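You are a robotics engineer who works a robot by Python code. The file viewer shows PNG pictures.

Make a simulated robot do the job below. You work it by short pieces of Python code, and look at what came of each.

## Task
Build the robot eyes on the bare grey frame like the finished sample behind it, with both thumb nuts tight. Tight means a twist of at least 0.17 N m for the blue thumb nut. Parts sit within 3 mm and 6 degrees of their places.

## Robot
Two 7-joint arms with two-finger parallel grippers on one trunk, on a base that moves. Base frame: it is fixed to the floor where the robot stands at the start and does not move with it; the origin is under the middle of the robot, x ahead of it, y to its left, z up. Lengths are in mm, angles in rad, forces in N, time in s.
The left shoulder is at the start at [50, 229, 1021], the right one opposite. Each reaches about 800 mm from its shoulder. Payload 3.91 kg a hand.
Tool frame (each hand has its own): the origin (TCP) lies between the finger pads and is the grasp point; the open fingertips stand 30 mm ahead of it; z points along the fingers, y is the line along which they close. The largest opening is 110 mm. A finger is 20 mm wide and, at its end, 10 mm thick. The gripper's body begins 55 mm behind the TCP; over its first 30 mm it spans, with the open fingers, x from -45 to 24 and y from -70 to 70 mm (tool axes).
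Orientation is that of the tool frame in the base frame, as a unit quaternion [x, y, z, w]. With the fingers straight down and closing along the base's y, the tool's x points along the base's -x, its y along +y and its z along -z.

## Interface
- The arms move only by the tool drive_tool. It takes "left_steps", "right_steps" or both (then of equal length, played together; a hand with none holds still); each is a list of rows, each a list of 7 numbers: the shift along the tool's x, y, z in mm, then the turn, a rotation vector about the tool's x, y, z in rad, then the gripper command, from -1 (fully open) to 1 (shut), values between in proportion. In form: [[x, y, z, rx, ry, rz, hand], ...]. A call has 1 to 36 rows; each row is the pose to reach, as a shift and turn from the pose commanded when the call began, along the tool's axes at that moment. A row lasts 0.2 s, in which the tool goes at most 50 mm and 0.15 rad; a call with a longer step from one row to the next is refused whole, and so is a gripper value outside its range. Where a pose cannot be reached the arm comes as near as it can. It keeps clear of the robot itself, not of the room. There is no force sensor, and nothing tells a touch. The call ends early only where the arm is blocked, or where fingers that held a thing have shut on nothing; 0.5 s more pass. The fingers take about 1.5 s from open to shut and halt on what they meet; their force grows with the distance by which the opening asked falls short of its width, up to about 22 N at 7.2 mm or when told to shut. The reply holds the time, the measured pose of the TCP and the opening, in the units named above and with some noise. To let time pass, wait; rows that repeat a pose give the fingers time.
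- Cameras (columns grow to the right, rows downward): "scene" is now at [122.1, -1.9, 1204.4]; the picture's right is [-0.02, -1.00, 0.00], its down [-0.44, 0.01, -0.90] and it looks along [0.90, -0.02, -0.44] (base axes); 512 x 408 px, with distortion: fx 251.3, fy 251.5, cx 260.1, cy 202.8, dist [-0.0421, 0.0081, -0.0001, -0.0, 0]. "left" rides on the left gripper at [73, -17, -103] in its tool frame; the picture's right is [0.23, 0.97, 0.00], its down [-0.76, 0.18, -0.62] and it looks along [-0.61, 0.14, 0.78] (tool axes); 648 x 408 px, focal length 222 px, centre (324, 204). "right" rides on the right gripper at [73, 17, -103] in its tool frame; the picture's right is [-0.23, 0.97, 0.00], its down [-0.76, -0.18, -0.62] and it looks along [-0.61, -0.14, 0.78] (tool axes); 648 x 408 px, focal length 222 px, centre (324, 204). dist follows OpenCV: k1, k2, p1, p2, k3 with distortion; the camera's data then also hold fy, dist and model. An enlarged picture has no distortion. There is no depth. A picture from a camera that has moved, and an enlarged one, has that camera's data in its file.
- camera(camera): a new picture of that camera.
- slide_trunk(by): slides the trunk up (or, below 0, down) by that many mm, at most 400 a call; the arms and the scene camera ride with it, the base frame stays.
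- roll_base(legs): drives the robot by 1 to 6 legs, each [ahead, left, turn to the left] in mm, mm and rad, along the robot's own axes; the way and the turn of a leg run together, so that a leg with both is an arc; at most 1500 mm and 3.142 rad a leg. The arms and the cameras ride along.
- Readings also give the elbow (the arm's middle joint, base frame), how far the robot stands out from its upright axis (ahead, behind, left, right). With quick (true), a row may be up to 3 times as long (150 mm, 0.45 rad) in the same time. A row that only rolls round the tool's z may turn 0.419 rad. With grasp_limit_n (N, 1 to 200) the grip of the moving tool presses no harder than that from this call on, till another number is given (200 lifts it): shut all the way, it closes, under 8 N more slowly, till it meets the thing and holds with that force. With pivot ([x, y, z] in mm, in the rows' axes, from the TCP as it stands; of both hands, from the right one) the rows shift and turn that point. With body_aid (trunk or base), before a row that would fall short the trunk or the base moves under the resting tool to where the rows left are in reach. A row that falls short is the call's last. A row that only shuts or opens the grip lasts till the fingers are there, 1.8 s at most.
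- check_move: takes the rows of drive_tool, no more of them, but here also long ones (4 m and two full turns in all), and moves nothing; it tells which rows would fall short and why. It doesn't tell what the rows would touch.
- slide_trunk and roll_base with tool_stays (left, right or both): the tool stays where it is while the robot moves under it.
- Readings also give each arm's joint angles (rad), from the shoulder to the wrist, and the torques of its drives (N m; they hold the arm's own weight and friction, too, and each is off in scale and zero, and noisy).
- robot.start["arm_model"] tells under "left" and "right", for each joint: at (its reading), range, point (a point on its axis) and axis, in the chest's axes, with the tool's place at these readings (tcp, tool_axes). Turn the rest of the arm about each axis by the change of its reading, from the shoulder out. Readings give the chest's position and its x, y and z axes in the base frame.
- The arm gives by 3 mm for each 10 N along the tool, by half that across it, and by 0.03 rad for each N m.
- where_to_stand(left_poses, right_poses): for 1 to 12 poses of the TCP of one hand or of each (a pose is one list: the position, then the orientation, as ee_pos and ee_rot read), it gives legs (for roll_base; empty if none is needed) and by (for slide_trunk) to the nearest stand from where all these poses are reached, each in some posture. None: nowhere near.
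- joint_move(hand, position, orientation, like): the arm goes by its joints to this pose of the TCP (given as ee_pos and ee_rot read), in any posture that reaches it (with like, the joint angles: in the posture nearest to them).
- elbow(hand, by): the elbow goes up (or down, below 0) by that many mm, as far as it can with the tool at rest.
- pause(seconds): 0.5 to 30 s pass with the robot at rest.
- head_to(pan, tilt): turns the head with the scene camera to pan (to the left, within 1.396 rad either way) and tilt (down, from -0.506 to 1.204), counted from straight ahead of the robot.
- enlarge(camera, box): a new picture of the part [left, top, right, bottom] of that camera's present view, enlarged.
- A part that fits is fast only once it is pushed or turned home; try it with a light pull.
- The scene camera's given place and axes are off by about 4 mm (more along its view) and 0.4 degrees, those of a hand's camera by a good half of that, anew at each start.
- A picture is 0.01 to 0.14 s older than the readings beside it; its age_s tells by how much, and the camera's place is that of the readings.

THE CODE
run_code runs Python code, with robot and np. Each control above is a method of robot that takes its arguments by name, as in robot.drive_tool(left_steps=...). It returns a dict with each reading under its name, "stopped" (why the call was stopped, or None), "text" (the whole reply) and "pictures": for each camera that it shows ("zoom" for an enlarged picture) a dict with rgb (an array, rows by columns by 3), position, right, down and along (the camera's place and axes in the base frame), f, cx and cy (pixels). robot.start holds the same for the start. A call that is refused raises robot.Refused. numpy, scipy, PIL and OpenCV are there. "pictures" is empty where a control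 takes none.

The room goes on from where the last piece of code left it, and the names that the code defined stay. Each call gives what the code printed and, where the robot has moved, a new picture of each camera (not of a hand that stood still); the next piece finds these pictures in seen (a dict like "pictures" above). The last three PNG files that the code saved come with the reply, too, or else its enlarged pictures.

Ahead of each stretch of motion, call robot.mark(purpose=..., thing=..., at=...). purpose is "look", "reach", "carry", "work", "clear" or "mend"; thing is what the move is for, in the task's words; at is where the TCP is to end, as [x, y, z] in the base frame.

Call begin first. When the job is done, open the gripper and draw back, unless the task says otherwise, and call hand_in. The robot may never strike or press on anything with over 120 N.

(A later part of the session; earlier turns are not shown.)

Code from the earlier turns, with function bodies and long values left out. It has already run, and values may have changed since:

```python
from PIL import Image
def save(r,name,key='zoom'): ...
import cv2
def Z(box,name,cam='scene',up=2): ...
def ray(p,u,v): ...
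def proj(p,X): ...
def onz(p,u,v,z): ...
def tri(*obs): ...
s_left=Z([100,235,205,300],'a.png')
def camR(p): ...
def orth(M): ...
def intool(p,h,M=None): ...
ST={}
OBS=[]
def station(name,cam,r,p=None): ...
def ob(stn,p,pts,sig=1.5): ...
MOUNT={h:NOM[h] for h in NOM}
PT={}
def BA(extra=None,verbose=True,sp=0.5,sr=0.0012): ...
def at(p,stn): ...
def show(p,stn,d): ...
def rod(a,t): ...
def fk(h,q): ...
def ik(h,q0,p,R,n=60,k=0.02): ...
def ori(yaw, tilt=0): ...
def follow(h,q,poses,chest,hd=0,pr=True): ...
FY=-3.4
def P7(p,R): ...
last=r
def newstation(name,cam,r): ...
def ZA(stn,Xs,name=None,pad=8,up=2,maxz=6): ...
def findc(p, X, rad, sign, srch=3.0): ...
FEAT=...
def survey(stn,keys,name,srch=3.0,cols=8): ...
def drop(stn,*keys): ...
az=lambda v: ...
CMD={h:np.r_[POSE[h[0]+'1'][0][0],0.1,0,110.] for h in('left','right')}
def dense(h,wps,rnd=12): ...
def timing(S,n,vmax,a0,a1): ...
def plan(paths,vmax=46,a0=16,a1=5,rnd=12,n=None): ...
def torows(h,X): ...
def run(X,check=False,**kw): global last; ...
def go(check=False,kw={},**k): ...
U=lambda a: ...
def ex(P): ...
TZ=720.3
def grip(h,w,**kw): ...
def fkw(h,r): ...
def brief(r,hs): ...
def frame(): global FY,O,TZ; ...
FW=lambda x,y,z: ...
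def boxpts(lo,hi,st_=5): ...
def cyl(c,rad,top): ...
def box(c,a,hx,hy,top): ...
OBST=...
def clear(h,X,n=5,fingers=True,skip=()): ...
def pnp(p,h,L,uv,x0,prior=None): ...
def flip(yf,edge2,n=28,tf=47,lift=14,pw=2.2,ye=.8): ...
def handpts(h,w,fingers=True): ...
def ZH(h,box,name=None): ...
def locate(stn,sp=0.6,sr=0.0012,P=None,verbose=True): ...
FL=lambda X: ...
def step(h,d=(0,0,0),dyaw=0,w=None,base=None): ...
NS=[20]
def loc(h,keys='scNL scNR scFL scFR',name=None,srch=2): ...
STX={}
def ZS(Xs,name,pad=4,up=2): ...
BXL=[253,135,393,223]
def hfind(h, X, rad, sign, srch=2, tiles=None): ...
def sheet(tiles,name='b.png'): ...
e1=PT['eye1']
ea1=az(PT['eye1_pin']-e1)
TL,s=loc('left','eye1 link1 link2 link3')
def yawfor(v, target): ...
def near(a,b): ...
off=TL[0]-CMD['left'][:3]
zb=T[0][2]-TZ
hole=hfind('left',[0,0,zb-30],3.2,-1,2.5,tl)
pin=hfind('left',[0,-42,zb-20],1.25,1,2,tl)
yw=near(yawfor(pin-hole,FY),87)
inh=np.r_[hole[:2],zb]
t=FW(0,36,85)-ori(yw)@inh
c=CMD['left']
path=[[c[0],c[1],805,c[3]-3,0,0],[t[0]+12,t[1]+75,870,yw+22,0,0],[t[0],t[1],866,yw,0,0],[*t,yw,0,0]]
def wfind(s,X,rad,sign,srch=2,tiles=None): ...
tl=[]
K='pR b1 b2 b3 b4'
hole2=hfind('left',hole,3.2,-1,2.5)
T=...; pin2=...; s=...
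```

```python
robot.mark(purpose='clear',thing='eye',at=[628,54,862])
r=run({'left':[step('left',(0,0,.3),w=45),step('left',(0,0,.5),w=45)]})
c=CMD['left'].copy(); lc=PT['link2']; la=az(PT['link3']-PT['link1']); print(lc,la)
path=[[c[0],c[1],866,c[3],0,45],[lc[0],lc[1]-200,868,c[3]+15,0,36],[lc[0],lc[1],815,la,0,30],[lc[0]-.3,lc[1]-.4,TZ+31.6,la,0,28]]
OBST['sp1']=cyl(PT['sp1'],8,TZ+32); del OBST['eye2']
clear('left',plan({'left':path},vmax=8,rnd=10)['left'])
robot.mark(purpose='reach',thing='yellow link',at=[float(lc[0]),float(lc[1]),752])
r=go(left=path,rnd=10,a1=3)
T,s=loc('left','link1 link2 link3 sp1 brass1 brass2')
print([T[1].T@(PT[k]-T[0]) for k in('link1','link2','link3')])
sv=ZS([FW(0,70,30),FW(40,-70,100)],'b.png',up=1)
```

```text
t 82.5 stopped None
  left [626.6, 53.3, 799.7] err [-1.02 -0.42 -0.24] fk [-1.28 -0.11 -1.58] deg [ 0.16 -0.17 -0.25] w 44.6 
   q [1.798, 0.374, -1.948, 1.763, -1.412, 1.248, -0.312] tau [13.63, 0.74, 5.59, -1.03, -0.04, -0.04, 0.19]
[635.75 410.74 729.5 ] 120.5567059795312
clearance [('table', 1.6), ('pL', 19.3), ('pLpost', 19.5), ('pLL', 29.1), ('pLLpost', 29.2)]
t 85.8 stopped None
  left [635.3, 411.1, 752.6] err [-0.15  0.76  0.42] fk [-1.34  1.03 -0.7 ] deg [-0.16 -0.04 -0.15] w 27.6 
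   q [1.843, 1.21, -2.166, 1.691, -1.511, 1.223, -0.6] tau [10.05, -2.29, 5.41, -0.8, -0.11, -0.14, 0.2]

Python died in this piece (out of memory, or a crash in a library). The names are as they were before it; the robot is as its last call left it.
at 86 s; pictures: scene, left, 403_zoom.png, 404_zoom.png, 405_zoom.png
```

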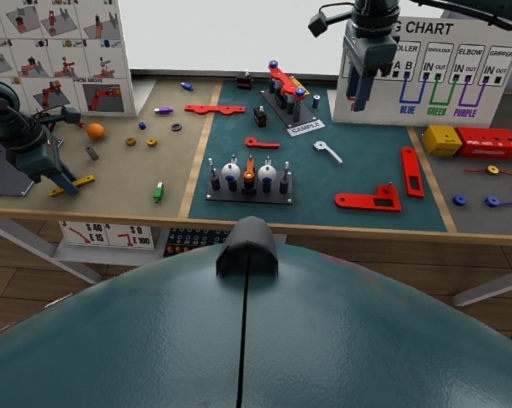

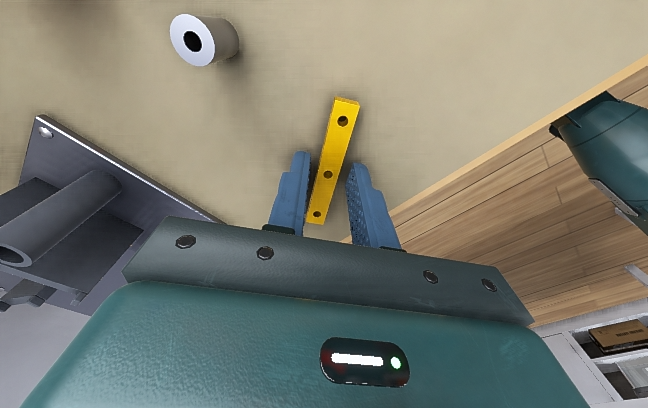

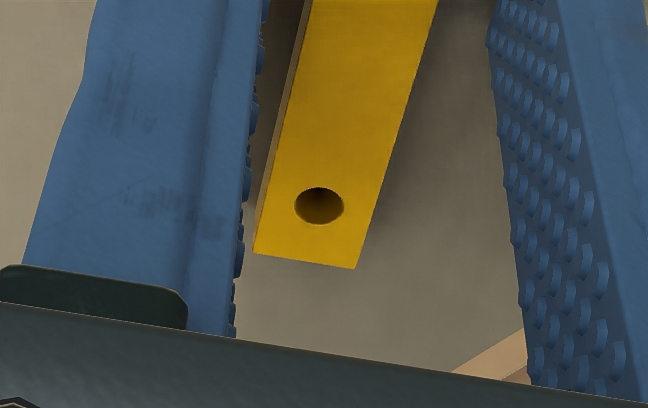

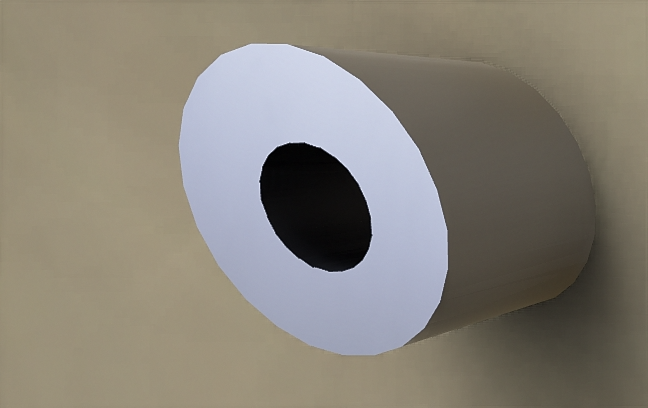

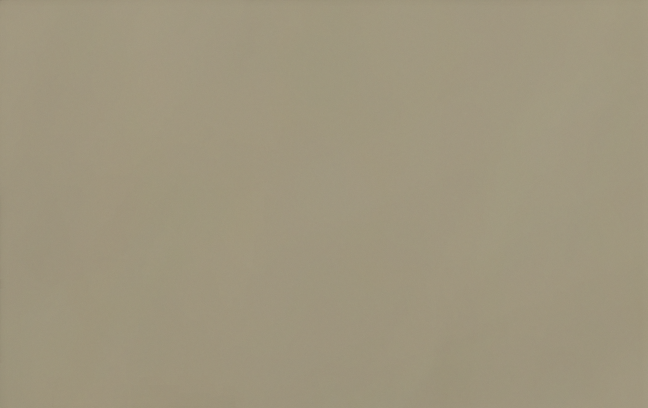

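```python
lc=PT['link2']; la=az(PT['link3']-PT['link1'])
CMD['left']=np.array([lc[0]-.3,lc[1]-.4,TZ+31.6,la,0,28.]); OBST['sp1']=cyl(PT['sp1'],8,TZ+32); OBST.pop('eye2',None)
def inview(s,X,S=None):
    q=at((S or ST)[s]['pic'],s); H,W=q['rgb'].shape[:2]; uv=proj(q,X)
    return (X-q['position'])@q['along']>20 and 8<uv[0]<W-8 and 6<uv[1]<H-6
def loc(h,keys='scNL scNR scFL scFR',name=None,srch=2):
    NS[0]+=1; s='%s%d'%(h[0],NS[0]); newstation(s,h,last); ks=[k for k in keys.split() if inview(s,PT[k])]
    o=survey(s,ks,name or '/tmp/x.jpg',srch) if ks else {}
    bad=[k for k,(p,uv,rad,sc_) in o.items() if abs(rad/FEAT[k][0]-1)>.06 or sc_<4]
    drop(s,*bad)
    if bad: print('not seen:',bad)
    T=locate(s); STX[s]=ST.pop(s); OBS[:]=[o for o in OBS if o[0]!=s]; return T,s
robot.mark(purpose='reach',thing='yellow link',at=[float(lc[0]),float(lc[1]),752])
r=grip('left',0)
T,s=loc('left','sp1')
tl=[]; zt=T[0][2]-PT['link2'][2]
Hs=np.array([hfind('left',[x,0,zt],3.05,-1,2.5,tl) for x in(36,0,-36)]); cam=MOUNT['left'][0]; k=72/np.linalg.norm(Hs[0]-Hs[2]); print(Hs,k); Hs=cam+(Hs-cam)*k; print(Hs)
sheet(tl)
sv=ZS([FW(0,70,30),FW(40,-70,100)],'a.png',up=1)
```

```text
t 86.6 stopped None
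  left [635.4, 411.1, 752.6] err [-0.05  0.76  0.42] fk [-1.34  1.03 -0.7 ] deg [-0.16 -0.04 -0.15] w 13.6 
   q [1.843, 1.21, -2.166, 1.691, -1.511, 1.223, -0.6] tau [10.26, -1.69, 5.64, -0.34, -0.04, -0.07, 0.23]
l40 tcp [635.12 410.58 752.34] off [-0.33  0.24  0.15] deg [-0.16 -0.04 -0.16] sd [0.19 0.24 0.57] res {'sp1': 0.1}
[[ 36.26  -0.24  22.83]
 [  0.25   0.03  22.83]
 [-35.95   0.15  22.83]] 0.9971523793972698
[[ 36.37  -0.3   22.47]
 [  0.46  -0.03  22.47]
 [-35.63   0.09  22.47]]
at 87 s; pictures: scene, left, b.png, a.png
```

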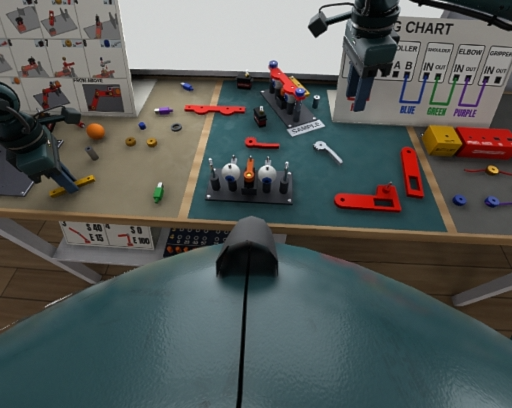

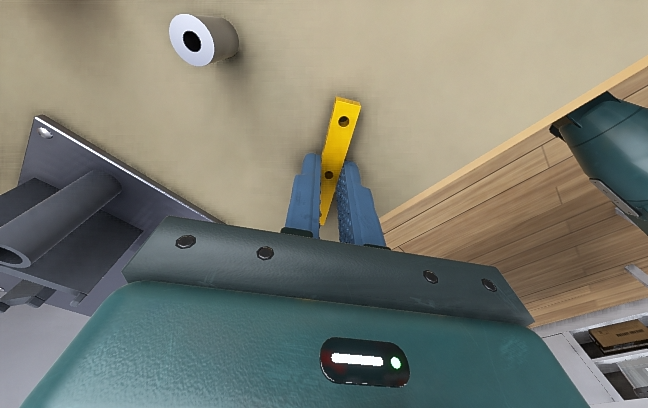

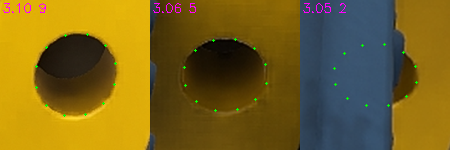

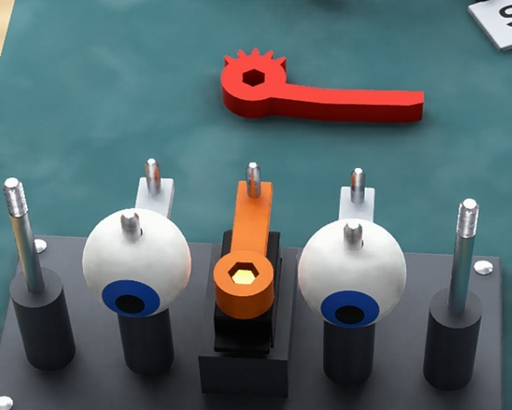

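```python
def sloc(keys='scNL scNR scFR pLL pRR pL pR jaw armhex'):
    newstation('sx','scene',last); CMD['scene']=np.zeros(6); ks=[k for k in keys.split() if inview('sx',PT[k])]
    o=survey('sx',ks,'/tmp/x.jpg',4); bad=[k for k,(p,uv,rad,sc_) in o.items() if abs(rad/FEAT[k][0]-1)>.1 or sc_<5]; drop('sx',*bad)
    locate('sx',sp=1.5,sr=.003,verbose=False); del CMD['scene']; STX['sx']=ST.pop('sx'); OBS[:]=[o for o in OBS if o[0]!='sx']
    if bad: print('scene not seen',bad)
sloc(); tl=[]; LP=np.array([FL(wfind('sx',FW(42,y,62),1.25,1,2.5,tl)) for y in(-36,0,36)]); print(LP)
inh=np.array([.42,-.08,31.5]); yw=near(yawfor(Hs[2]-Hs[0],FY+90),87); t=FW(42.3,0,66)-ori(yw)@inh; c=CMD['left']; print(yw,t)
path=[[c[0],c[1],808,c[3],0,0],[t[0]+12,t[1]+190,835,yw+6,0,0],[t[0]+2,t[1]+12,835,yw,0,0],[*t,yw,0,0]]
OBST['eyeL']=cyl(FW(0,36,0),18,TZ+72);OBST['eyeR']=cyl(FW(0,-36,0),18,TZ+72)
X=plan({'left':path},vmax=8,rnd=7)['left']; X[:,5]=14; clear('left',X)
robot.mark(purpose='carry',thing='yellow link',at=[float(t[0]),float(t[1]),float(TZ+48+31.5)])
r=go(left=path,rnd=7,vmax=40,a0=10,a1=3)
T,s=loc('left','scNL scNR scFL scFR pL pR pLL pRR jaw',srch=1.5)
H2=np.array([hfind('left',x,3.05,-1,2.5,tl) for x in Hs[:2]]); print(H2-Hs[:2])
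print([FL(T[0]+T[1]@(x+[0,0,9])) for x in Hs]); sheet(tl)
```

```text
scene not seen ['pR']
[[ 42.06 -36.4   62.  ]
 [ 42.56   0.22  62.  ]
 [ 42.13  35.55  62.  ]]
86.16496923483672 [667.53  16.05 818.08]
clearance [('table', 9.5), ('eyeL', 14.3), ('eyeR', 18.2), ('pLL', 22.7), ('pL', 23.2)]
t 90.4 stopped None
  left [666.5, 16.3, 816.8] err [-1.03  0.25 -1.28] fk [-1.24  0.45 -0.48] deg [0.   0.   0.27] w 13.6 
   q [1.789, 0.234, -1.906, 1.52, -1.335, 1.304, -0.415] tau [15.25, 0.79, 5.5, -1.48, -0.09, -0.13, 0.23]
not seen: ['scNL', 'scFL', 'pL', 'pLL']
l41 tcp [667.07  16.65 817.76] off [-0.46  0.6  -0.32] deg [-0.21 -0.03  0.16] sd [0.09 0.06 0.13] res {'scNR': 0.6, 'scFR': 0.8, 'pR': 0.6, 'pRR': 0.8, 'jaw': 0.5}
[[-0.03 -0.05  0.  ]
 [-0.4   0.01  0.  ]]
[array([ 41.95, -35.49,  65.84]), array([41.78,  0.41, 65.71]), array([41.75, 36.51, 65.58])]
at 90 s; pictures: scene, left, b.png
```

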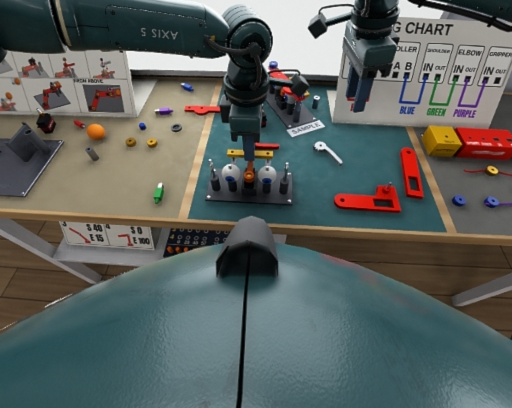

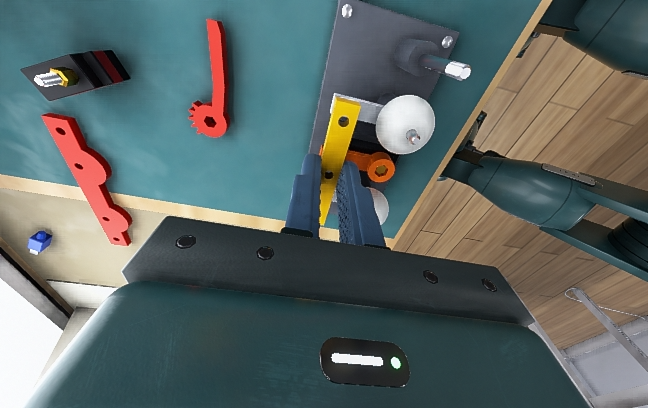

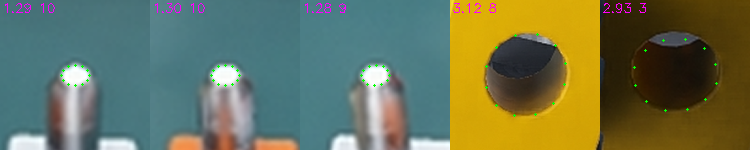

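```python
K='scNR scFR pR pRR jaw'
r=run({'left':[step('left',(.4,-.5,-d),-.15) for d in(1.5,3.5,6,9)]})
T,s=loc('left',K,srch=1.5); h1=hfind('left',Hs[0],3.05,-1,2.5); print(h1-Hs[0],[FL(T[0]+T[1]@(x+[0,0,9])) for x in Hs])
zc=FL(T[0]+T[1]@inh)[2]
if zc<58.3 and np.linalg.norm(h1-Hs[0])<.6:
    d0=zc-47.8
    r=run({'left':[step('left',(0,0,-d0*f)) for f in(.25,.55,.8,1)]})
    T,s=loc('left',K,srch=1.5); print([FL(T[0]+T[1]@(x+[0,0,9])) for x in Hs])
h_=ZH('left',[260,85,430,192]); Image.fromarray(h_['rgb']).save('a.png')
sv=ZS([FW(0,70,30),FW(40,-70,100)],'b.png',up=1)
```

```text
t 91.5 stopped None
  left [668.0, 15.6, 809.0] err [ 0.1   0.07 -0.08] fk [-0.82 -1.01  1.3 ] deg [-0.25 -0.07  0.01] w 13.6 
   q [1.775, 0.227, -1.911, 1.513, -1.347, 1.292, -0.424] tau [14.83, 1.27, 5.57, -1.1, -0.12, -0.12, 0.21]
l42 tcp [667.65  15.62 810.11] off [-0.25  0.09  1.03] deg [-0.29 -0.1  -0.18] sd [0.09 0.05 0.12] res {'scNR': 0.8, 'scFR': 0.5, 'pR': 0.6, 'pRR': 0.4, 'jaw': 0.6}
[-0.03 -0.05  0.  ] [array([ 42.33, -36.53,  58.24]), array([42.46, -0.63, 58.06]), array([42.74, 35.47, 57.88])]
t 92.6 stopped None
  left [668.9, 17.0, 800.0] err [1.   1.47 1.15] fk [-1.22  0.16  1.31] deg [-0.25 -0.07  0.01] w 13.6 
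   q [1.758, 0.227, -1.922, 1.513, -1.361, 1.276, -0.422] tau [13.66, 0.37, 5.22, -1.74, -0.12, -0.13, 0.26]
not seen: ['pR']
l43 tcp [667.54  16.21 799.95] off [-0.36  0.68  1.1 ] deg [-0.28 -0.09 -0.19] sd [0.09 0.05 0.12] res {'scNR': 0.8, 'scFR': 0.6, 'pRR': 0.6, 'jaw': 0.5}
[array([ 42.17, -35.94,  48.07]), array([42.31, -0.04, 47.9 ]), array([42.6 , 36.05, 47.72])]
at 93 s; pictures: scene, left, a.png, b.png
```

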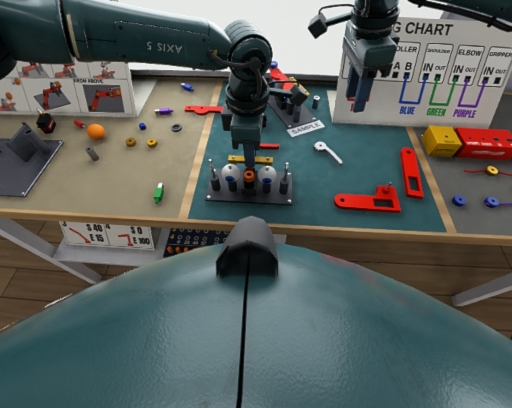

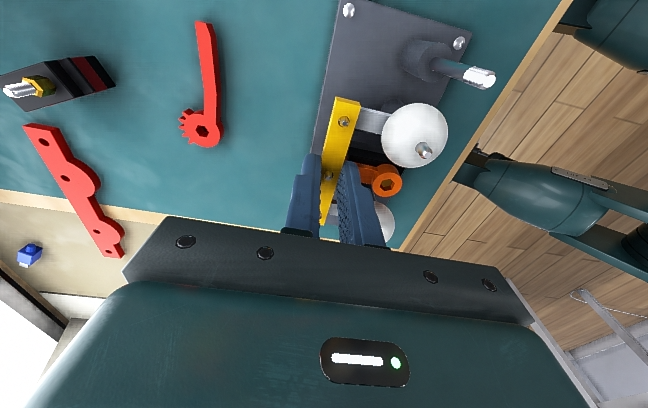

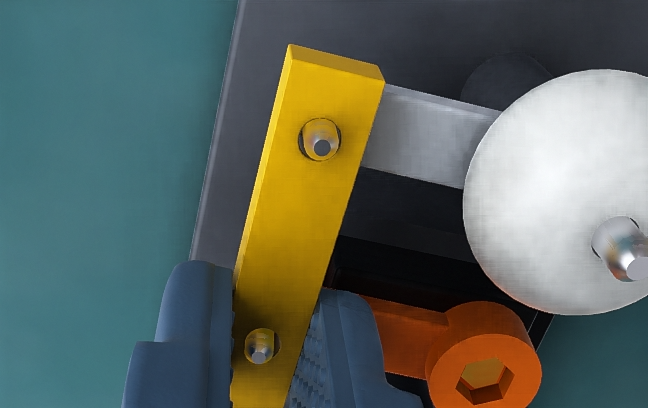

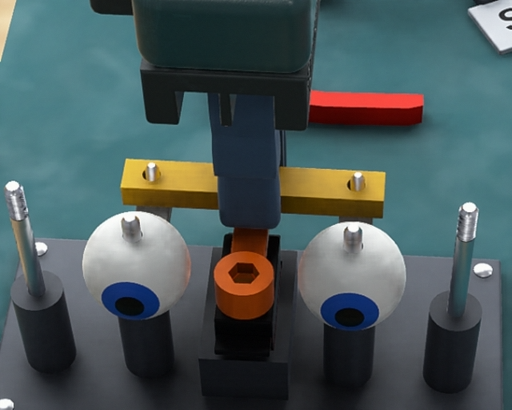

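```python
robot.mark(purpose='clear',thing='yellow link',at=[668,16,838])
r=run({'left':[step('left',(0,0,.6),w=24),step('left',(0,0,1),w=24)]})
c=CMD['left'].copy(); sp=PT['sp1']; ball=onz(at(s_left,'s0'),261,151,TZ+20); print(sp,ball); OBST['ball']=cyl(ball,21,TZ+41)
path=[[c[0],c[1],842,c[3],0,24],[sp[0]-8,sp[1]-70,838,90,0,36],[sp[0],sp[1],820,90,0,36],[sp[0]+.2,sp[1]-.3,TZ+40,90,0,30]]
clear('left',plan({'left':path},vmax=8,rnd=8)['left'],7)
robot.mark(purpose='reach',thing='grey spacer',at=[float(sp[0]),float(sp[1]),761])
r=go(left=path,rnd=8,a1=3)
```

```text
t 93.4 stopped None
  left [668.8, 16.7, 799.7] err [ 0.9   1.17 -0.15] fk [-1.01 -0.06  0.22] deg [-0.16  0.01  0.01] w 23.4 
   q [1.758, 0.225, -1.922, 1.511, -1.361, 1.278, -0.421] tau [15.52, 1.43, 5.73, -0.89, -0.02, -0.03, 0.19]
[723.87 394.08 752.83] [797.27 411.31 740.58]
clearance [('sp1', 6.8), ('table', 10.0), ('eyeL', 14.8), ('eyeR', 14.9), ('pLL', 21.7), ('pL', 21.8), ('ball', 22.1)]
t 96.9 stopped None
  left [723.5, 393.6, 760.3] err [-0.57 -0.18 -0.28] fk [-0.99  0.74  1.07] deg [-0.16 -0.32  0.16] w 29.8 
   q [1.702, 0.941, -2.018, 1.318, -1.403, 1.257, -1.241] tau [12.83, -1.05, 5.67, -1.09, 0.12, -0.06, 0.16]
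at 97 s; pictures: scene, left
```

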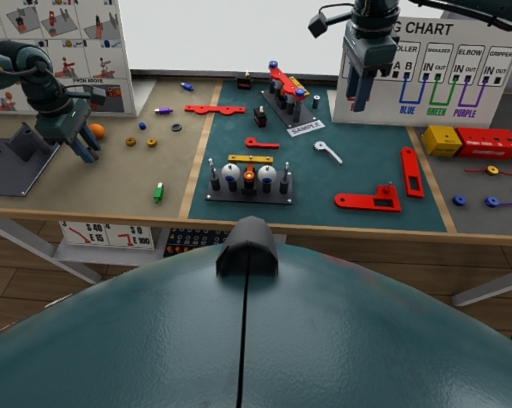

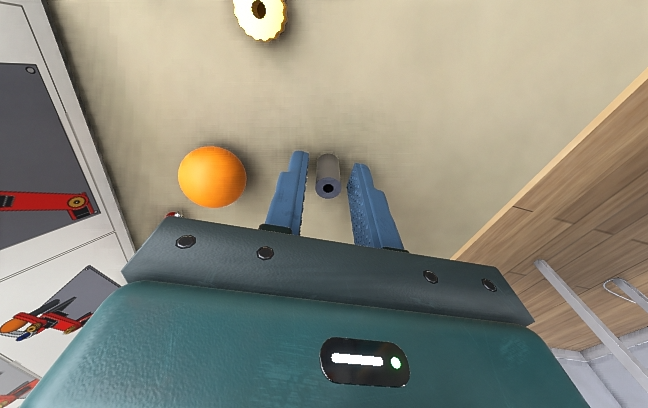

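```python
T,s=loc('left','sp1 brass1 brass2'); v=T[1].T@(PT['sp1']-T[0]); print(v)
if np.linalg.norm(v[:2])<2:
    r=grip('left',0)
    tl=[]; hole=hfind('left',[v[0],0,v[2]],3.2,-1,2.5,tl); o2=hfind('left',[v[0],0,v[2]],8,1,1.5,tl); print(hole,o2); sheet(tl)
```

```text
l44 tcp [723.19 393.62 760.91] off [-0.88 -0.17  0.33] deg [-0.16 -0.3   0.04] sd [0.08 0.08 0.16] res {'sp1': 1.1, 'brass2': 1.0}
[-0.49 -0.64  8.08]
t 97.4 stopped None
  left [723.7, 393.4, 760.3] err [-0.37 -0.38 -0.28] fk [-0.07  0.48  1.48] deg [-0.16  0.   -0.08] w 14.9 
   q [1.7, 0.934, -2.016, 1.306, -1.396, 1.265, -1.246] tau [13.47, -0.4, 5.18, -1.02, -0.05, -0.03, 0.23]
[-0.39 -0.08  8.08] [-0.07 -0.02  8.08]
at 97 s; pictures: scene, left, b.png
```

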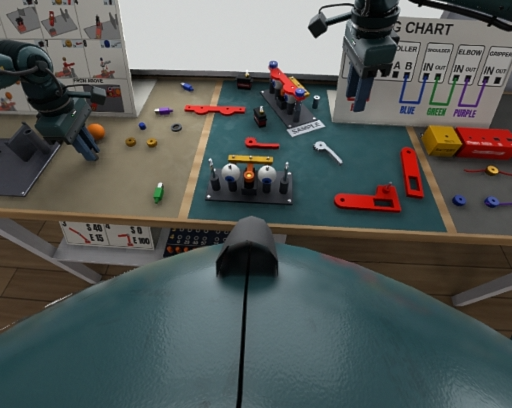

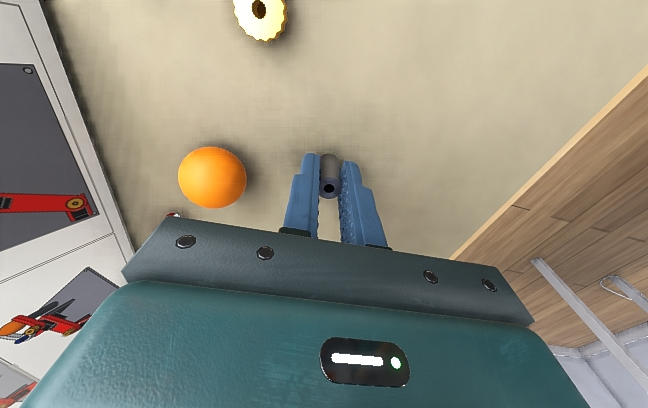

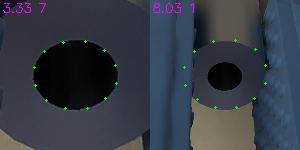

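```python
h_sp=ZH('left',BXL)
inh=np.r_[hole[:2],hole[2]+32.1]; yw=FY+90; t=FW(0,72,97)-ori(yw)@inh; c=CMD['left']
path=[[c[0],c[1],810,c[3],0,0],[t[0]+20,t[1]+70,882,yw,0,0],[t[0],t[1],880,yw,0,0],[*t,yw,0,0]]
robot.mark(purpose='carry',thing='grey spacer',at=[float(t[0]),float(t[1]),float(TZ+42+inh[2])])
r=go(left=path,rnd=7,vmax=40,a0=10,a1=3)
K='pL pR b1 b2 b3 b4 scFL scNL brass1'
T,s=loc('left',K,srch=1.5,name='c.png')
hole2=hfind('left',hole,3.2,-1,2.5); print(hole2-hole,'bottom',FL(T[0]+T[1]@inh))
sv=ZS([FW(0,100,70),FW(0,40,130)],'b.png',up=1)
```

```text
t 100.8 stopped None
  left [628.9, 89.4, 857.7] err [-0.79 -0.3  -0.06] fk [-1.42 -0.74  0.06] deg [ 0.07 -0.25  0.12] w 14.8 
   q [1.916, 0.496, -1.908, 1.82, -1.314, 1.342, -0.386] tau [13.51, 0.27, 5.53, -1.68, -0.07, -0.1, 0.21]
not seen: ['pL', 'brass1']
l45 tcp [628.78  89.31 858.05] off [-0.9  -0.39  0.28] deg [ 0.04 -0.26  0.13] sd [0.15 0.18 0.25] res {'b1': 0.3, 'b2': 0.5, 'b3': 0.8, 'scFL': 0.2, 'scNL': 0.2}
[ 0.02 -0.    0.  ] bottom [-0.7  71.6  97.28]
at 101 s; pictures: scene, left, c.png, b.png
```

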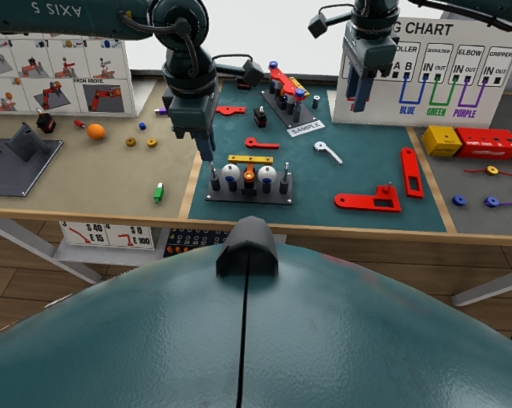

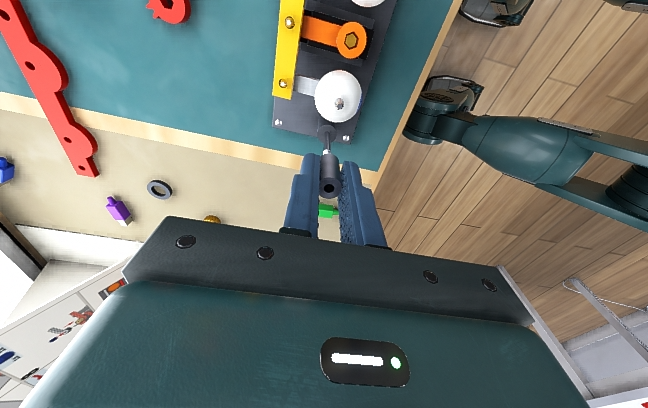

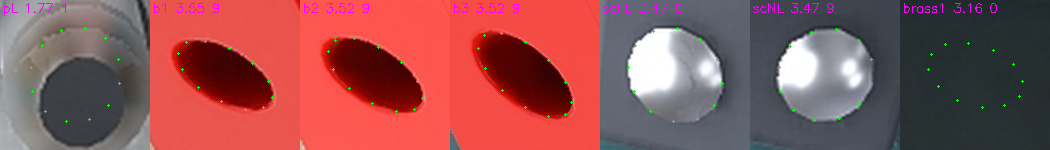

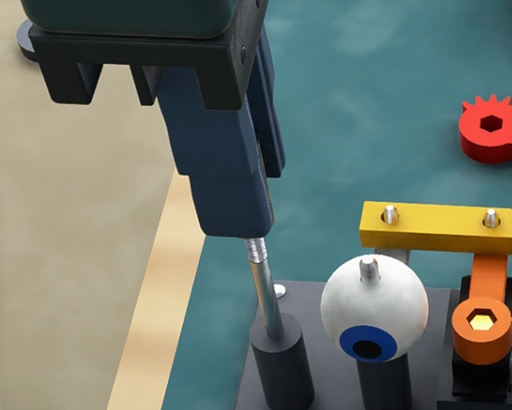

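```python
findc0=findc
def findc(p,X,rad,sign,srch=3.0):
    if sign: return findc0(p,X,rad,sign,srch)
    c=[findc0(p,X,rad,s_,srch) for s_ in(1,-1)]
    return max(c,key=lambda a:a[2]-40*max(0,abs(a[1]/rad-1)-.04))
FEAT.update(pL=(1.73,0),pR=(1.73,0),pLL=(2.0,0),pRR=(2.0,0),b1=(3.5,-1),b2=(3.5,-1),b3=(3.5,-1),b4=(3.5,-1))
K='pL pR b1 b2 b3 b4 scFL scNL'
T,s=loc('left',K,srch=1.5); e=FL(T[0]+T[1]@inh)-[0,72,0]; print(e)
r=run({'left':[step('left',(-e[0],-e[1],-d)) for d in(1.5,3.5,6,9.5)]})
T,s=loc('left',K,srch=1.5); hole2=hfind('left',hole,3.2,-1,2.5); b=FL(T[0]+T[1]@inh); print(hole2-hole,'bottom',b)
if b[2]<89.3 and np.linalg.norm(hole2-hole)<.5:
    d0=b[2]-41.8
    r=run({'left':[step('left',(0,0,-d0*f)) for f in(.1,.25,.43,.61,.77,.89,.96,1)]})
    T,s=loc('left',K,srch=1.5); print('bottom',FL(T[0]+T[1]@inh))
h_=ZH('left',BXL); Image.fromarray(np.hstack([h_sp['rgb'][:,150:500],h_['rgb'][:,150:500]])).save('a.png')
```

```text
l46 tcp [628.78  89.46 858.06] off [-0.91 -0.25  0.29] deg [ 0.   -0.27  0.12] sd [0.11 0.12 0.24] res {'pL': 0.6, 'b1': 0.1, 'b2': 0.5, 'b3': 0.6, 'scFL': 0.6, 'scNL': 0.4}
[-0.71 -0.29 97.29]
t 101.9 stopped None
  left [630.1, 89.7, 846.4] err [-0.31 -0.25 -1.86] fk [-1.21 -1.35  0.58] deg [ 0.07 -0.25  0.12] w 14.8 
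   q [1.899, 0.494, -1.916, 1.82, -1.333, 1.326, -0.384] tau [13.66, -0.07, 5.67, -1.88, -0.1, -0.16, 0.25]
l47 tcp [629.31  90.13 848.68] off [-1.09  0.19  0.42] deg [-0.   -0.26  0.12] sd [0.1  0.11 0.25] res {'pL': 0.7, 'b1': 0.2, 'b2': 0.4, 'b3': 0.7, 'scFL': 0.5, 'scNL': 0.8}
[ 0.03 -0.    0.  ] bottom [-0.21 72.42 87.92]
t 103.9 stopped None
  left [630.3, 89.7, 802.3] err [-0.11 -0.25  0.15] fk [-0.78 -0.15 -0.1 ] deg [ 0.07 -0.25  0.12] w 14.2 
   q [1.827, 0.476, -1.981, 1.815, -1.414, 1.241, -0.363] tau [13.29, 0.38, 5.38, -1.35, -0.15, -0.07, 0.23]
l48 tcp [629.94  90.27 802.33] off [-0.47  0.32  0.19] deg [ 0.02 -0.26  0.11] sd [0.07 0.11 0.22] res {'pL': 0.7, 'b1': 0.2, 'b2': 0.1, 'scFL': 0.6, 'scNL': 0.3}
bottom [ 0.4  72.61 41.57]
at 104 s; pictures: scene, left, a.png
```

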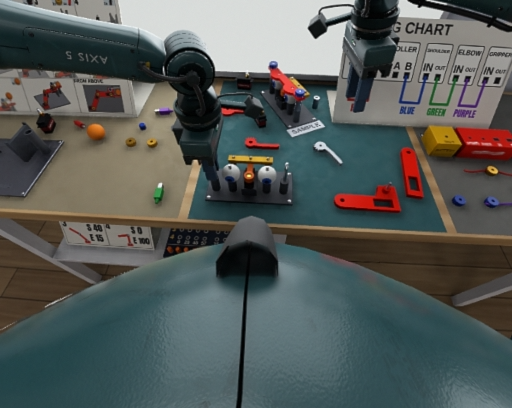

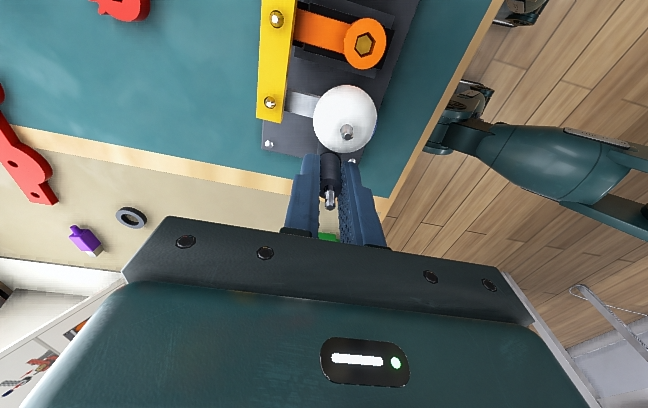

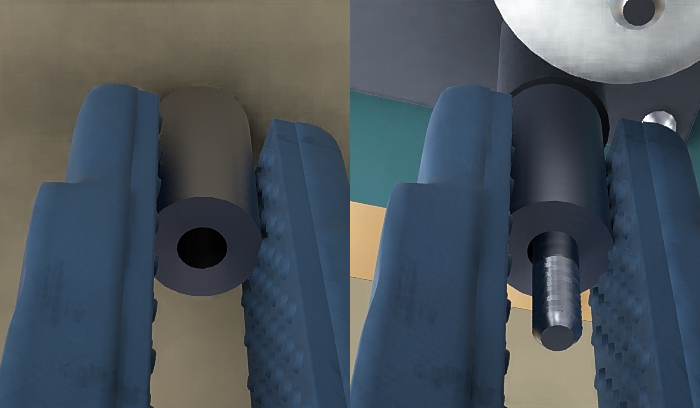

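```python
robot.mark(purpose='clear',thing='grey spacer',at=[775,170,865])
r=run({'left':[step('left',(0,0,.3),w=26),step('left',(0,0,.5),w=26)]})
c=CMD['left'].copy()
r=go(left=[[c[0],c[1],862,c[3],0,26],[775,170,865,c[3],0,38]],rnd=8)
ims=[]
for s in('l45','r33'):
    q=at(STX[s]['pic'],s); im=q['rgb'].copy()
    for x in(250,300,350,400,450):
        for y in(-100,0,100):
            uv=proj(q,[x,y,715]); cv2.circle(im,(int(uv[0]),int(uv[1])),2,(0,255,0),-1); cv2.putText(im,str(x),(int(uv[0])-10,int(uv[1])-4),0,.35,(255,255,0),1)
    ims.append(im)
Image.fromarray(np.hstack(ims)).save('a.png')
newstation('r9','right',last); o=survey('r9','armhex arm2hex sp2 sFR'.split(),'c.png',3)
r_9=ZA('r9',[(858,-199,720),(1006,-208,720),(921,-160,752),(865,-150,726)],'b.png',up=2)
```

```text
t 104.7 stopped None
  left [629.7, 89.9, 802.8] err [-0.71 -0.05  0.15] fk [-1.36 -0.61  0.65] deg [ 0.07 -0.25  0.12] w 26.3 
   q [1.829, 0.476, -1.979, 1.817, -1.412, 1.243, -0.363] tau [13.86, 0.67, 5.28, -1.31, -0.06, -0.07, 0.21]
t 106.6 stopped None
  left [774.9, 170.3, 864.8] err [-0.1  0.3 -0.2] fk [-0.45  1.89 -0.42] deg [-0.24  0.25 -0.21] w 37.9 
   q [1.813, 0.435, -1.904, 1.166, -1.274, 1.454, -0.96] tau [16.46, 0.11, 4.93, -1.46, -0.08, -0.18, 0.27]
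at 107 s; pictures: scene, left, a.png, c.png, b.png
```

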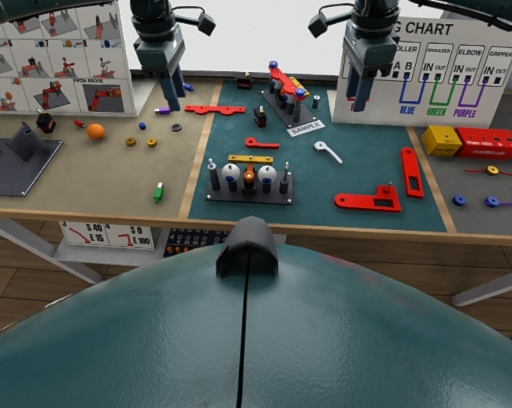

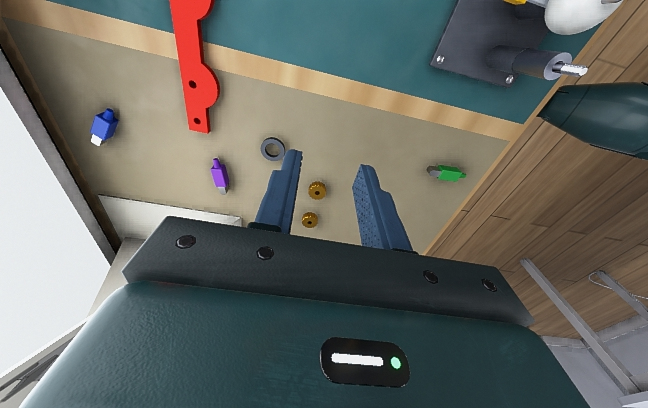

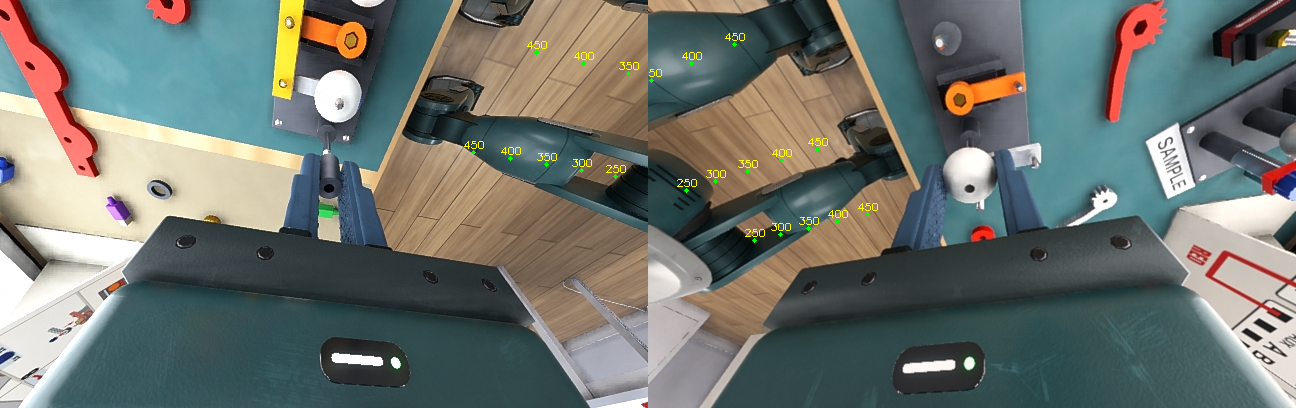

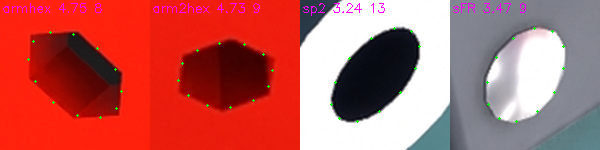

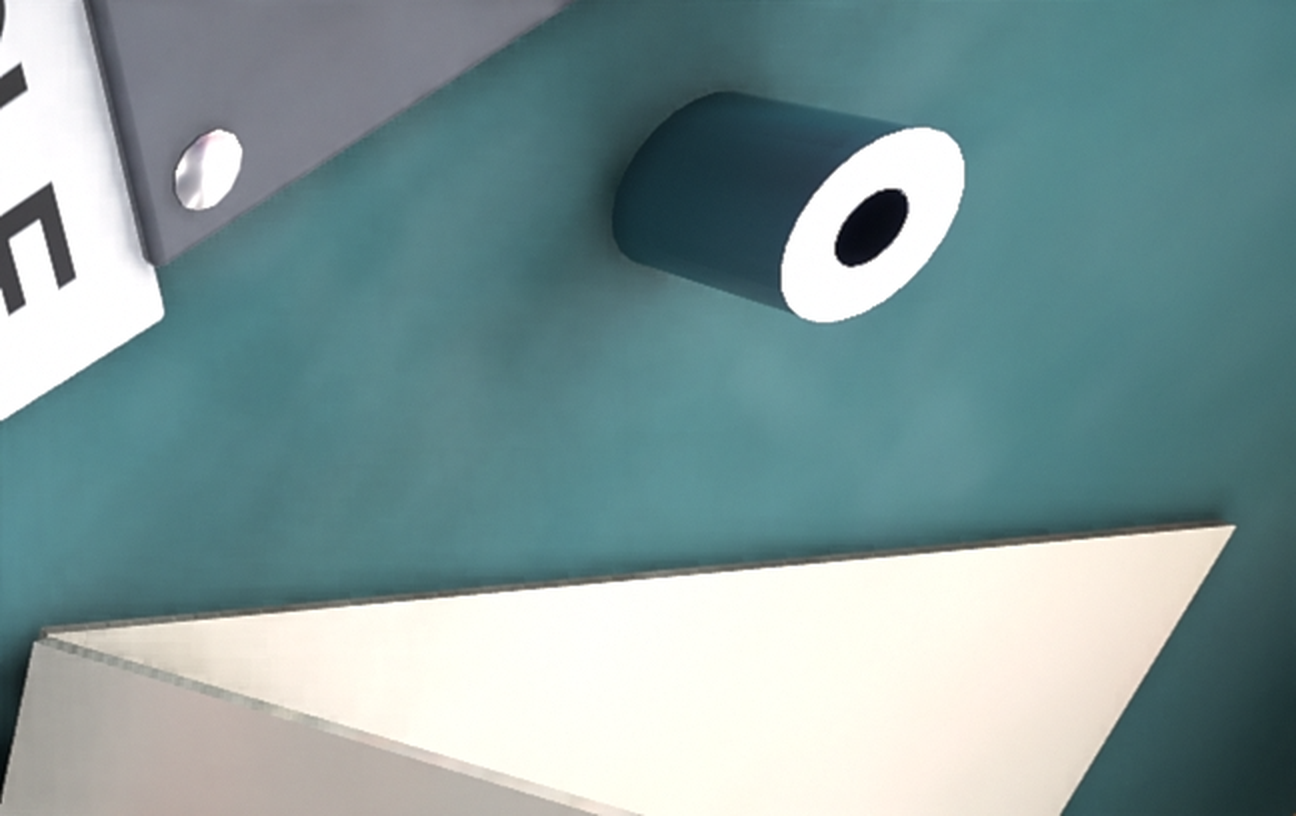

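```python
ob('r9',r_9,dict(chartfoot=(1236,527)))
BA(ex,False); frame(); q=at(r_9,'r9'); cn=onz(q,38,636,TZ+2); cf=onz(q,1236,527,TZ+2); print(O,PT['sp2'],cn,cf,az(cf-cn))
q=at(ST['r9']['pic'],'r9'); o_,d_=ray(q,648,156); n_=U(FY+90); X=o_+d_*((cn-o_)@n_)/(d_@n_); print('edge pt',X,np.degrees(np.arctan2(X[2]-cn[2],X[0]-cn[0])))
sa_=az(PT['sFR']-PT['sNR']); SO=PT['sNR']+25*U(sa_)+85*U(sa_+90); SO[2]=TZ; SW=lambda x,y,z=0: SO+x*U(sa_)+y*U(sa_+90)+[0,0,z]; print(SW(0,72,93),PT['sLL'],SW(0,-72,93),PT['sRR'])
def chart(P):
    d=P-cn; a=np.radians(62); return np.linalg.norm(np.maximum(np.c_[d@U(FY+90),-(d@U(FY))*np.sin(a)+d[:,2]*np.cos(a),d[:,2]-215],0),axis=1)
OBST.update(chart=chart,s_brow=box(SW(-6,0),sa_,16,85,TZ+83),s_nutL=cyl(SW(0,72),14,TZ+94),s_nutR=cyl(SW(0,-72),14,TZ+94),s_link=box(SW(42,0),sa_,8,47,TZ+62),s_plate=box(SW(12,0),sa_,44,92,TZ+7))
OBST.pop('sp1',None)
sp=PT['sp2']; res_=[]
def spose(yw,tl,tip):
    R=ori(yw,tl); mid=np.r_[sp[:2],TZ+(tip+32)/2]; return np.r_[mid-R[:,2]*(30-(32-tip)/2),yw,tl,28]
for yw in(-100,-90,-80,-70,-60):
    for tl in(6,9,12,15,18):
        for tip in(14,17,20):
            x=spose(yw,tl,tip); P=x[:3]+handpts('right',28)@ori(yw,tl).T
            c={k:OBST[k](P).min() for k in OBST if k[:2]=='s_' or k=='chart'}; k=min(c,key=c.get); res_.append((round(float(c[k]),1),k,yw,tl,tip))
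for tip in(14,17,20): print(sorted([a for a in res_ if a[-1]==tip])[::-1][:5])
```

```text
[625.31  18.26 720.4 ] [ 921.33 -159.75  752.59] [ 854.01 -198.21  722.4 ] [1005.66 -207.42  722.4 ] -3.474046595873275
edge pt [ 940.76 -203.55  869.44] 59.46316548938129
[985.98 -40.26 813.4 ] [988.01 -40.18 812.79] [854.84 -99.75 813.4 ] [853.06 -99.63 814.65]
[(10.1, 's_link', -70, 15, 14), (9.8, 's_link', -80, 12, 14), (8.4, 's_link', -90, 9, 14), (8.2, 's_link', -60, 15, 14), (7.9, 'chart', -70, 12, 14)]
[(10.5, 's_link', -70, 15, 17), (10.1, 's_link', -80, 12, 17), (8.6, 's_link', -60, 15, 17), (8.6, 's_link', -90, 9, 17), (8.3, 'chart', -70, 12, 17)]
[(10.9, 's_link', -70, 15, 20), (10.4, 's_link', -80, 12, 20), (9.0, 's_link', -60, 15, 20), (8.9, 's_link', -90, 9, 20), (8.9, 'chart', -70, 12, 20)]
at 107 s; pictures: none, as the robot has not moved
```

```python
xs=spose(-72,14.5,14); print(xs)
bc=(PT['b2']+PT['b3'])/2; ba=az(PT['b1']-PT['b4'])
for b in(300,310,320):
    ch=np.array([b,1,last['chest position'][2]]); follow('right',last['right_joint angles'],[('sp2',xs[:3],ori(*xs[3:5]))],ch); follow('left',last['left_joint angles'],[('brow',np.r_[bc[:2],752],ori(ba))],ch)
X=np.array([CMD['right']+[d,0,0,0,0,0] for d in range(0,130,10)]); clear('right',X)
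X=np.array([CMD['left']+[d,0,0,0,0,0] for d in range(0,130,10)]); clear('left',X)
def roll(d):
    global last
    a=last; r=robot.roll_base(legs=[[d,0,0]]); last=r
    sh=np.mean([np.array(r[k])-np.array(a[k]) for k in('left_ee_pos','right_ee_pos')],0); dyaw=np.degrees(r['chest axes'][0][1]-a['chest axes'][0][1])
    print('roll',r['stopped'],sh,dyaw,r['chest position'],a['chest position'])
    for h in('left','right'): CMD[h][:2]+=sh[:2]; CMD[h][3]+=dyaw
    brief(r,('left','right')); return r
robot.mark(purpose='reach',thing='grey spacer',at=[float(v) for v in xs[:3]])
r=roll(112)
```

```text
[ 919.71 -154.75  763.73  -72.     14.5    28.  ]
sp2        [1.55, 0.19, -1.85, 0.85, -1.63, 1.43, -1.2] err 0.0 0.0 elbow [ 657.75 -268.6  1010.88]
brow       [1.58, 0.2, -1.94, 0.85, -1.32, 1.3, -1.02] err 0.0 0.0 elbow [ 657.45  274.08 1016.44]
sp2        [1.57, 0.23, -1.86, 0.94, -1.64, 1.43, -1.15] err 0.0 0.0 elbow [ 666.16 -279.77 1013.96]
brow       [1.59, 0.24, -1.94, 0.94, -1.33, 1.29, -0.97] err 0.0 0.0 elbow [ 665.75  284.86 1020.71]
sp2        [1.57, 0.26, -1.86, 1.01, -1.64, 1.44, -1.11] err 0.0 0.0 elbow [ 674.37 -289.71 1016.67]
brow       [1.61, 0.27, -1.95, 1.02, -1.34, 1.28, -0.93] err 0.0 0.0 elbow [ 673.87  294.43 1024.56]
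clearance [('chart', 27.0), ('s_nutR', 77.9), ('s_brow', 83.8), ('s_link', 85.3), ('wjaw', 123.5)]
clearance [('table', 114.6), ('pLL', 134.6), ('plate', 135.8), ('servoB', 142.8), ('pLLpost', 145.6)]
roll stopped in leg 1: the robot was blocked (the scanner: something stands in the base's way); the commanded pose is now the measured one [78.    0.05  0.3 ] 0.0 [274.8, 0.4, 1020.0] [198.5, 0.6, 1021.4]
t 110.9 stopped stopped in leg 1: the robot was blocked (the scanner: something stands in the base's way); the commanded pose is now the measured one
  left [852.4, 171.2, 864.0] err [-0.6   1.15 -1.  ] fk [-0.94  1.18 -0.56] deg [-0.08  0.08 -0.21] w 37.9 
   q [1.815, 0.433, -1.904, 1.164, -1.276, 1.452, -0.96] tau [16.25, 0.1, 4.88, -1.81, 0.0, -0.05, 0.24]
  right [823.1, -190.8, 885.0] err [ 0.1  -0.85 -0.  ] fk [-1.63  0.48 -1.58] deg [-0.01  0.11  0.11] w 37.5 
   q [1.782, 0.539, -1.742, 1.351, -1.459, 1.621, -0.866] tau [15.42, -0.71, 6.07, -0.13, 0.02, 0.09, -0.06]
at 111 s; pictures: scene, right, left
```

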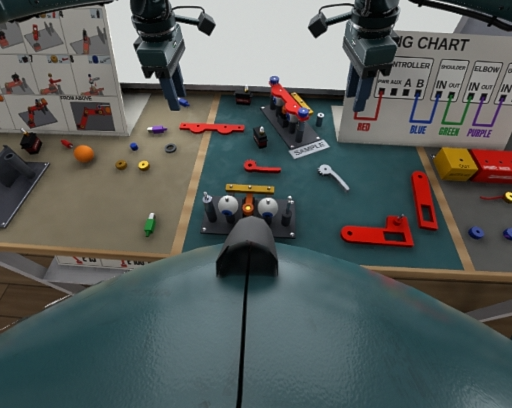

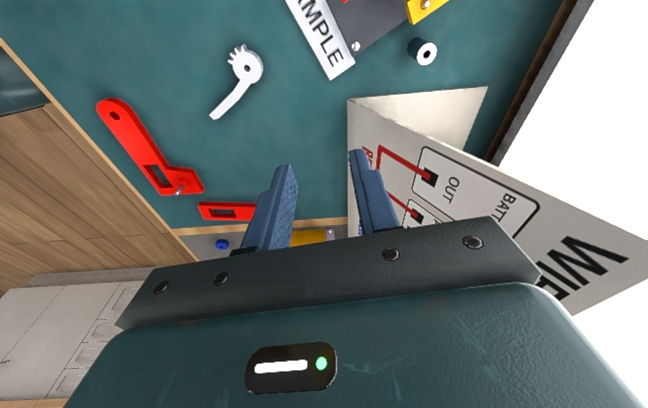

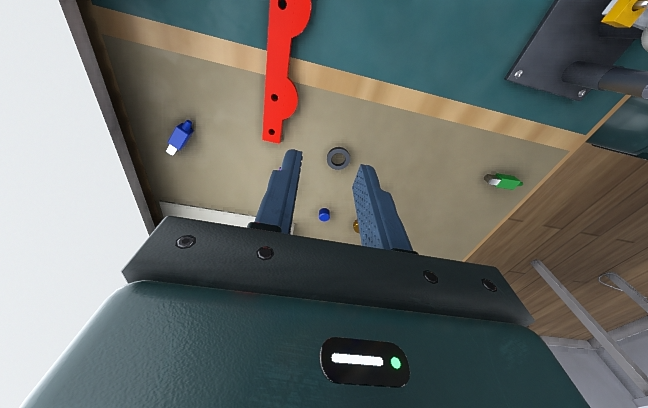

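```python
TR,s=loc('right','armhex arm2hex sp2 sFR'); TL,s=loc('left','b1 b2 b3 scFL scNL')
for h,T in(('right',TR),('left',TL)): CMD[h][:3]=T[0]; CMD[h][3]=near(az(T[1][:,1])-90,CMD[h][3])
print(CMD)
hov=xs+[0,0,55,0,0,2]
pr=[list(xs+[-4,0,105,0,0,4]),list(hov)]
X=plan({'right':pr+[list(xs)]},vmax=8,rnd=8)['right']; clear('right',X)
go(check=True,right=pr+[list(xs)],rnd=8)
pl=[[bc[0],bc[1],815,ba,0,36],[bc[0],bc[1],TZ+31.3,ba,0,34]]
go(check=True,left=pl,rnd=8)
```

```text
not seen: ['arm2hex']
r49 tcp [ 822.18 -190.32  884.47] off [-0.82 -0.37 -0.53] deg [0.01 0.11 0.06] sd [0.21 0.18 0.2 ] res {'armhex': 0.2, 'sp2': 0.2, 'sFR': 0.1}
l50 tcp [852.63 170.59 864.8 ] off [-0.37  0.54 -0.2 ] deg [-0.1   0.05 -0.25] sd [0.18 0.19 0.19] res {'b1': 0.8, 'b2': 0.4, 'scFL': 1.0, 'scNL': 0.7}
{'left': array([852.63, 170.59, 864.8 ,  86.23,   0.  ,  38.  ]), 'right': array([ 822.18, -190.32,  884.47,  -84.94,    6.  ,   36.  ])}
clearance [('s_link', 10.0), ('table', 11.8), ('chart', 11.9), ('s_plate', 16.7), ('s_nutR', 19.9)]
8 rows: every row is in reach
7 rows: every row is in reach
at 111 s; pictures: scene, 526_zoom.png, 527_zoom.png, 528_zoom.png
```

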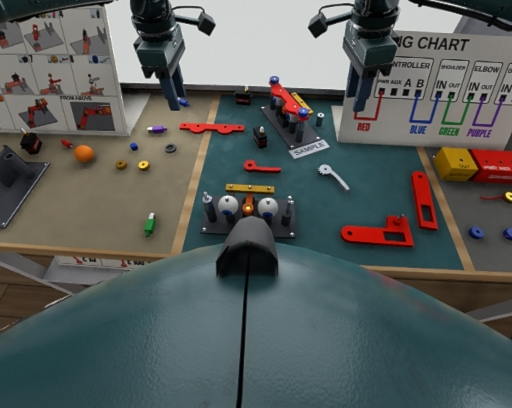

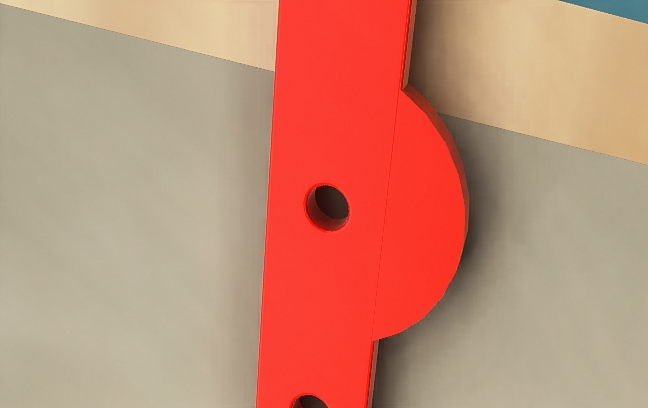

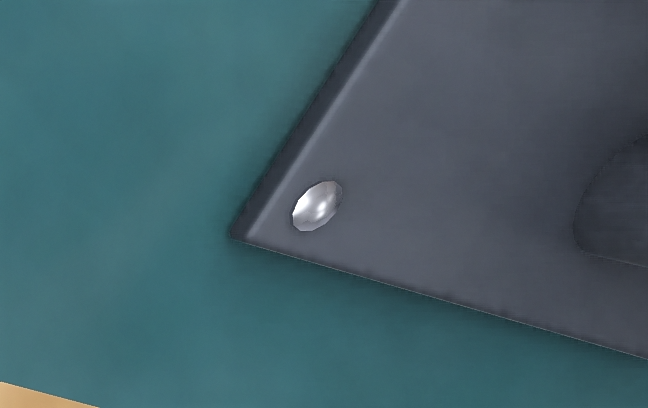

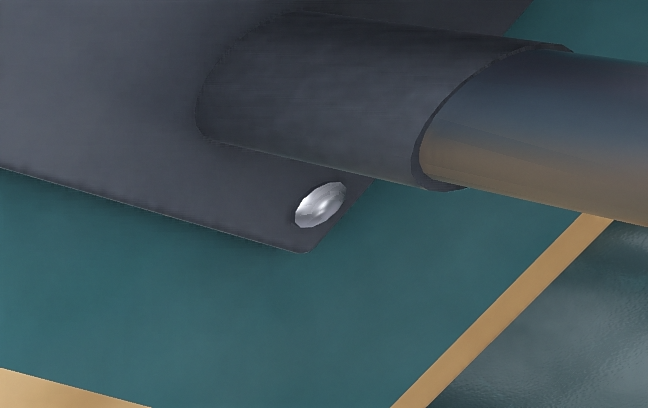

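```python
r=go(right=pr,rnd=8,vmax=35)
T,s=loc('right','sp2 sFR sNR'); print(r['chest position'])
sloc('pLL pRR pL jaw armhex b1 b4 sNR brass1')
sv=ZS([(900,-40,720),(900,-230,920)],'a.png')
```

```text
t 112.7 stopped None
  right [919.9, -153.4, 819.5] err [0.19 1.35 0.77] fk [-0.26  1.06 -0.95] deg [0.07 0.25 0.01] w 31.7 
   q [1.614, 0.098, -1.813, 0.628, -1.597, 1.522, -1.351] tau [18.66, -0.1, 3.53, -0.27, -0.17, 0.01, 0.01]
r51 tcp [ 919.74 -153.92  818.75] off [0.03 0.82 0.02] deg [ 0.06  0.22 -0.01] sd [0.12 0.24 0.34] res {'sp2': 1.0, 'sFR': 1.0}
[274.9, 0.5, 1020.0]
at 113 s; pictures: scene, right, a.png
```

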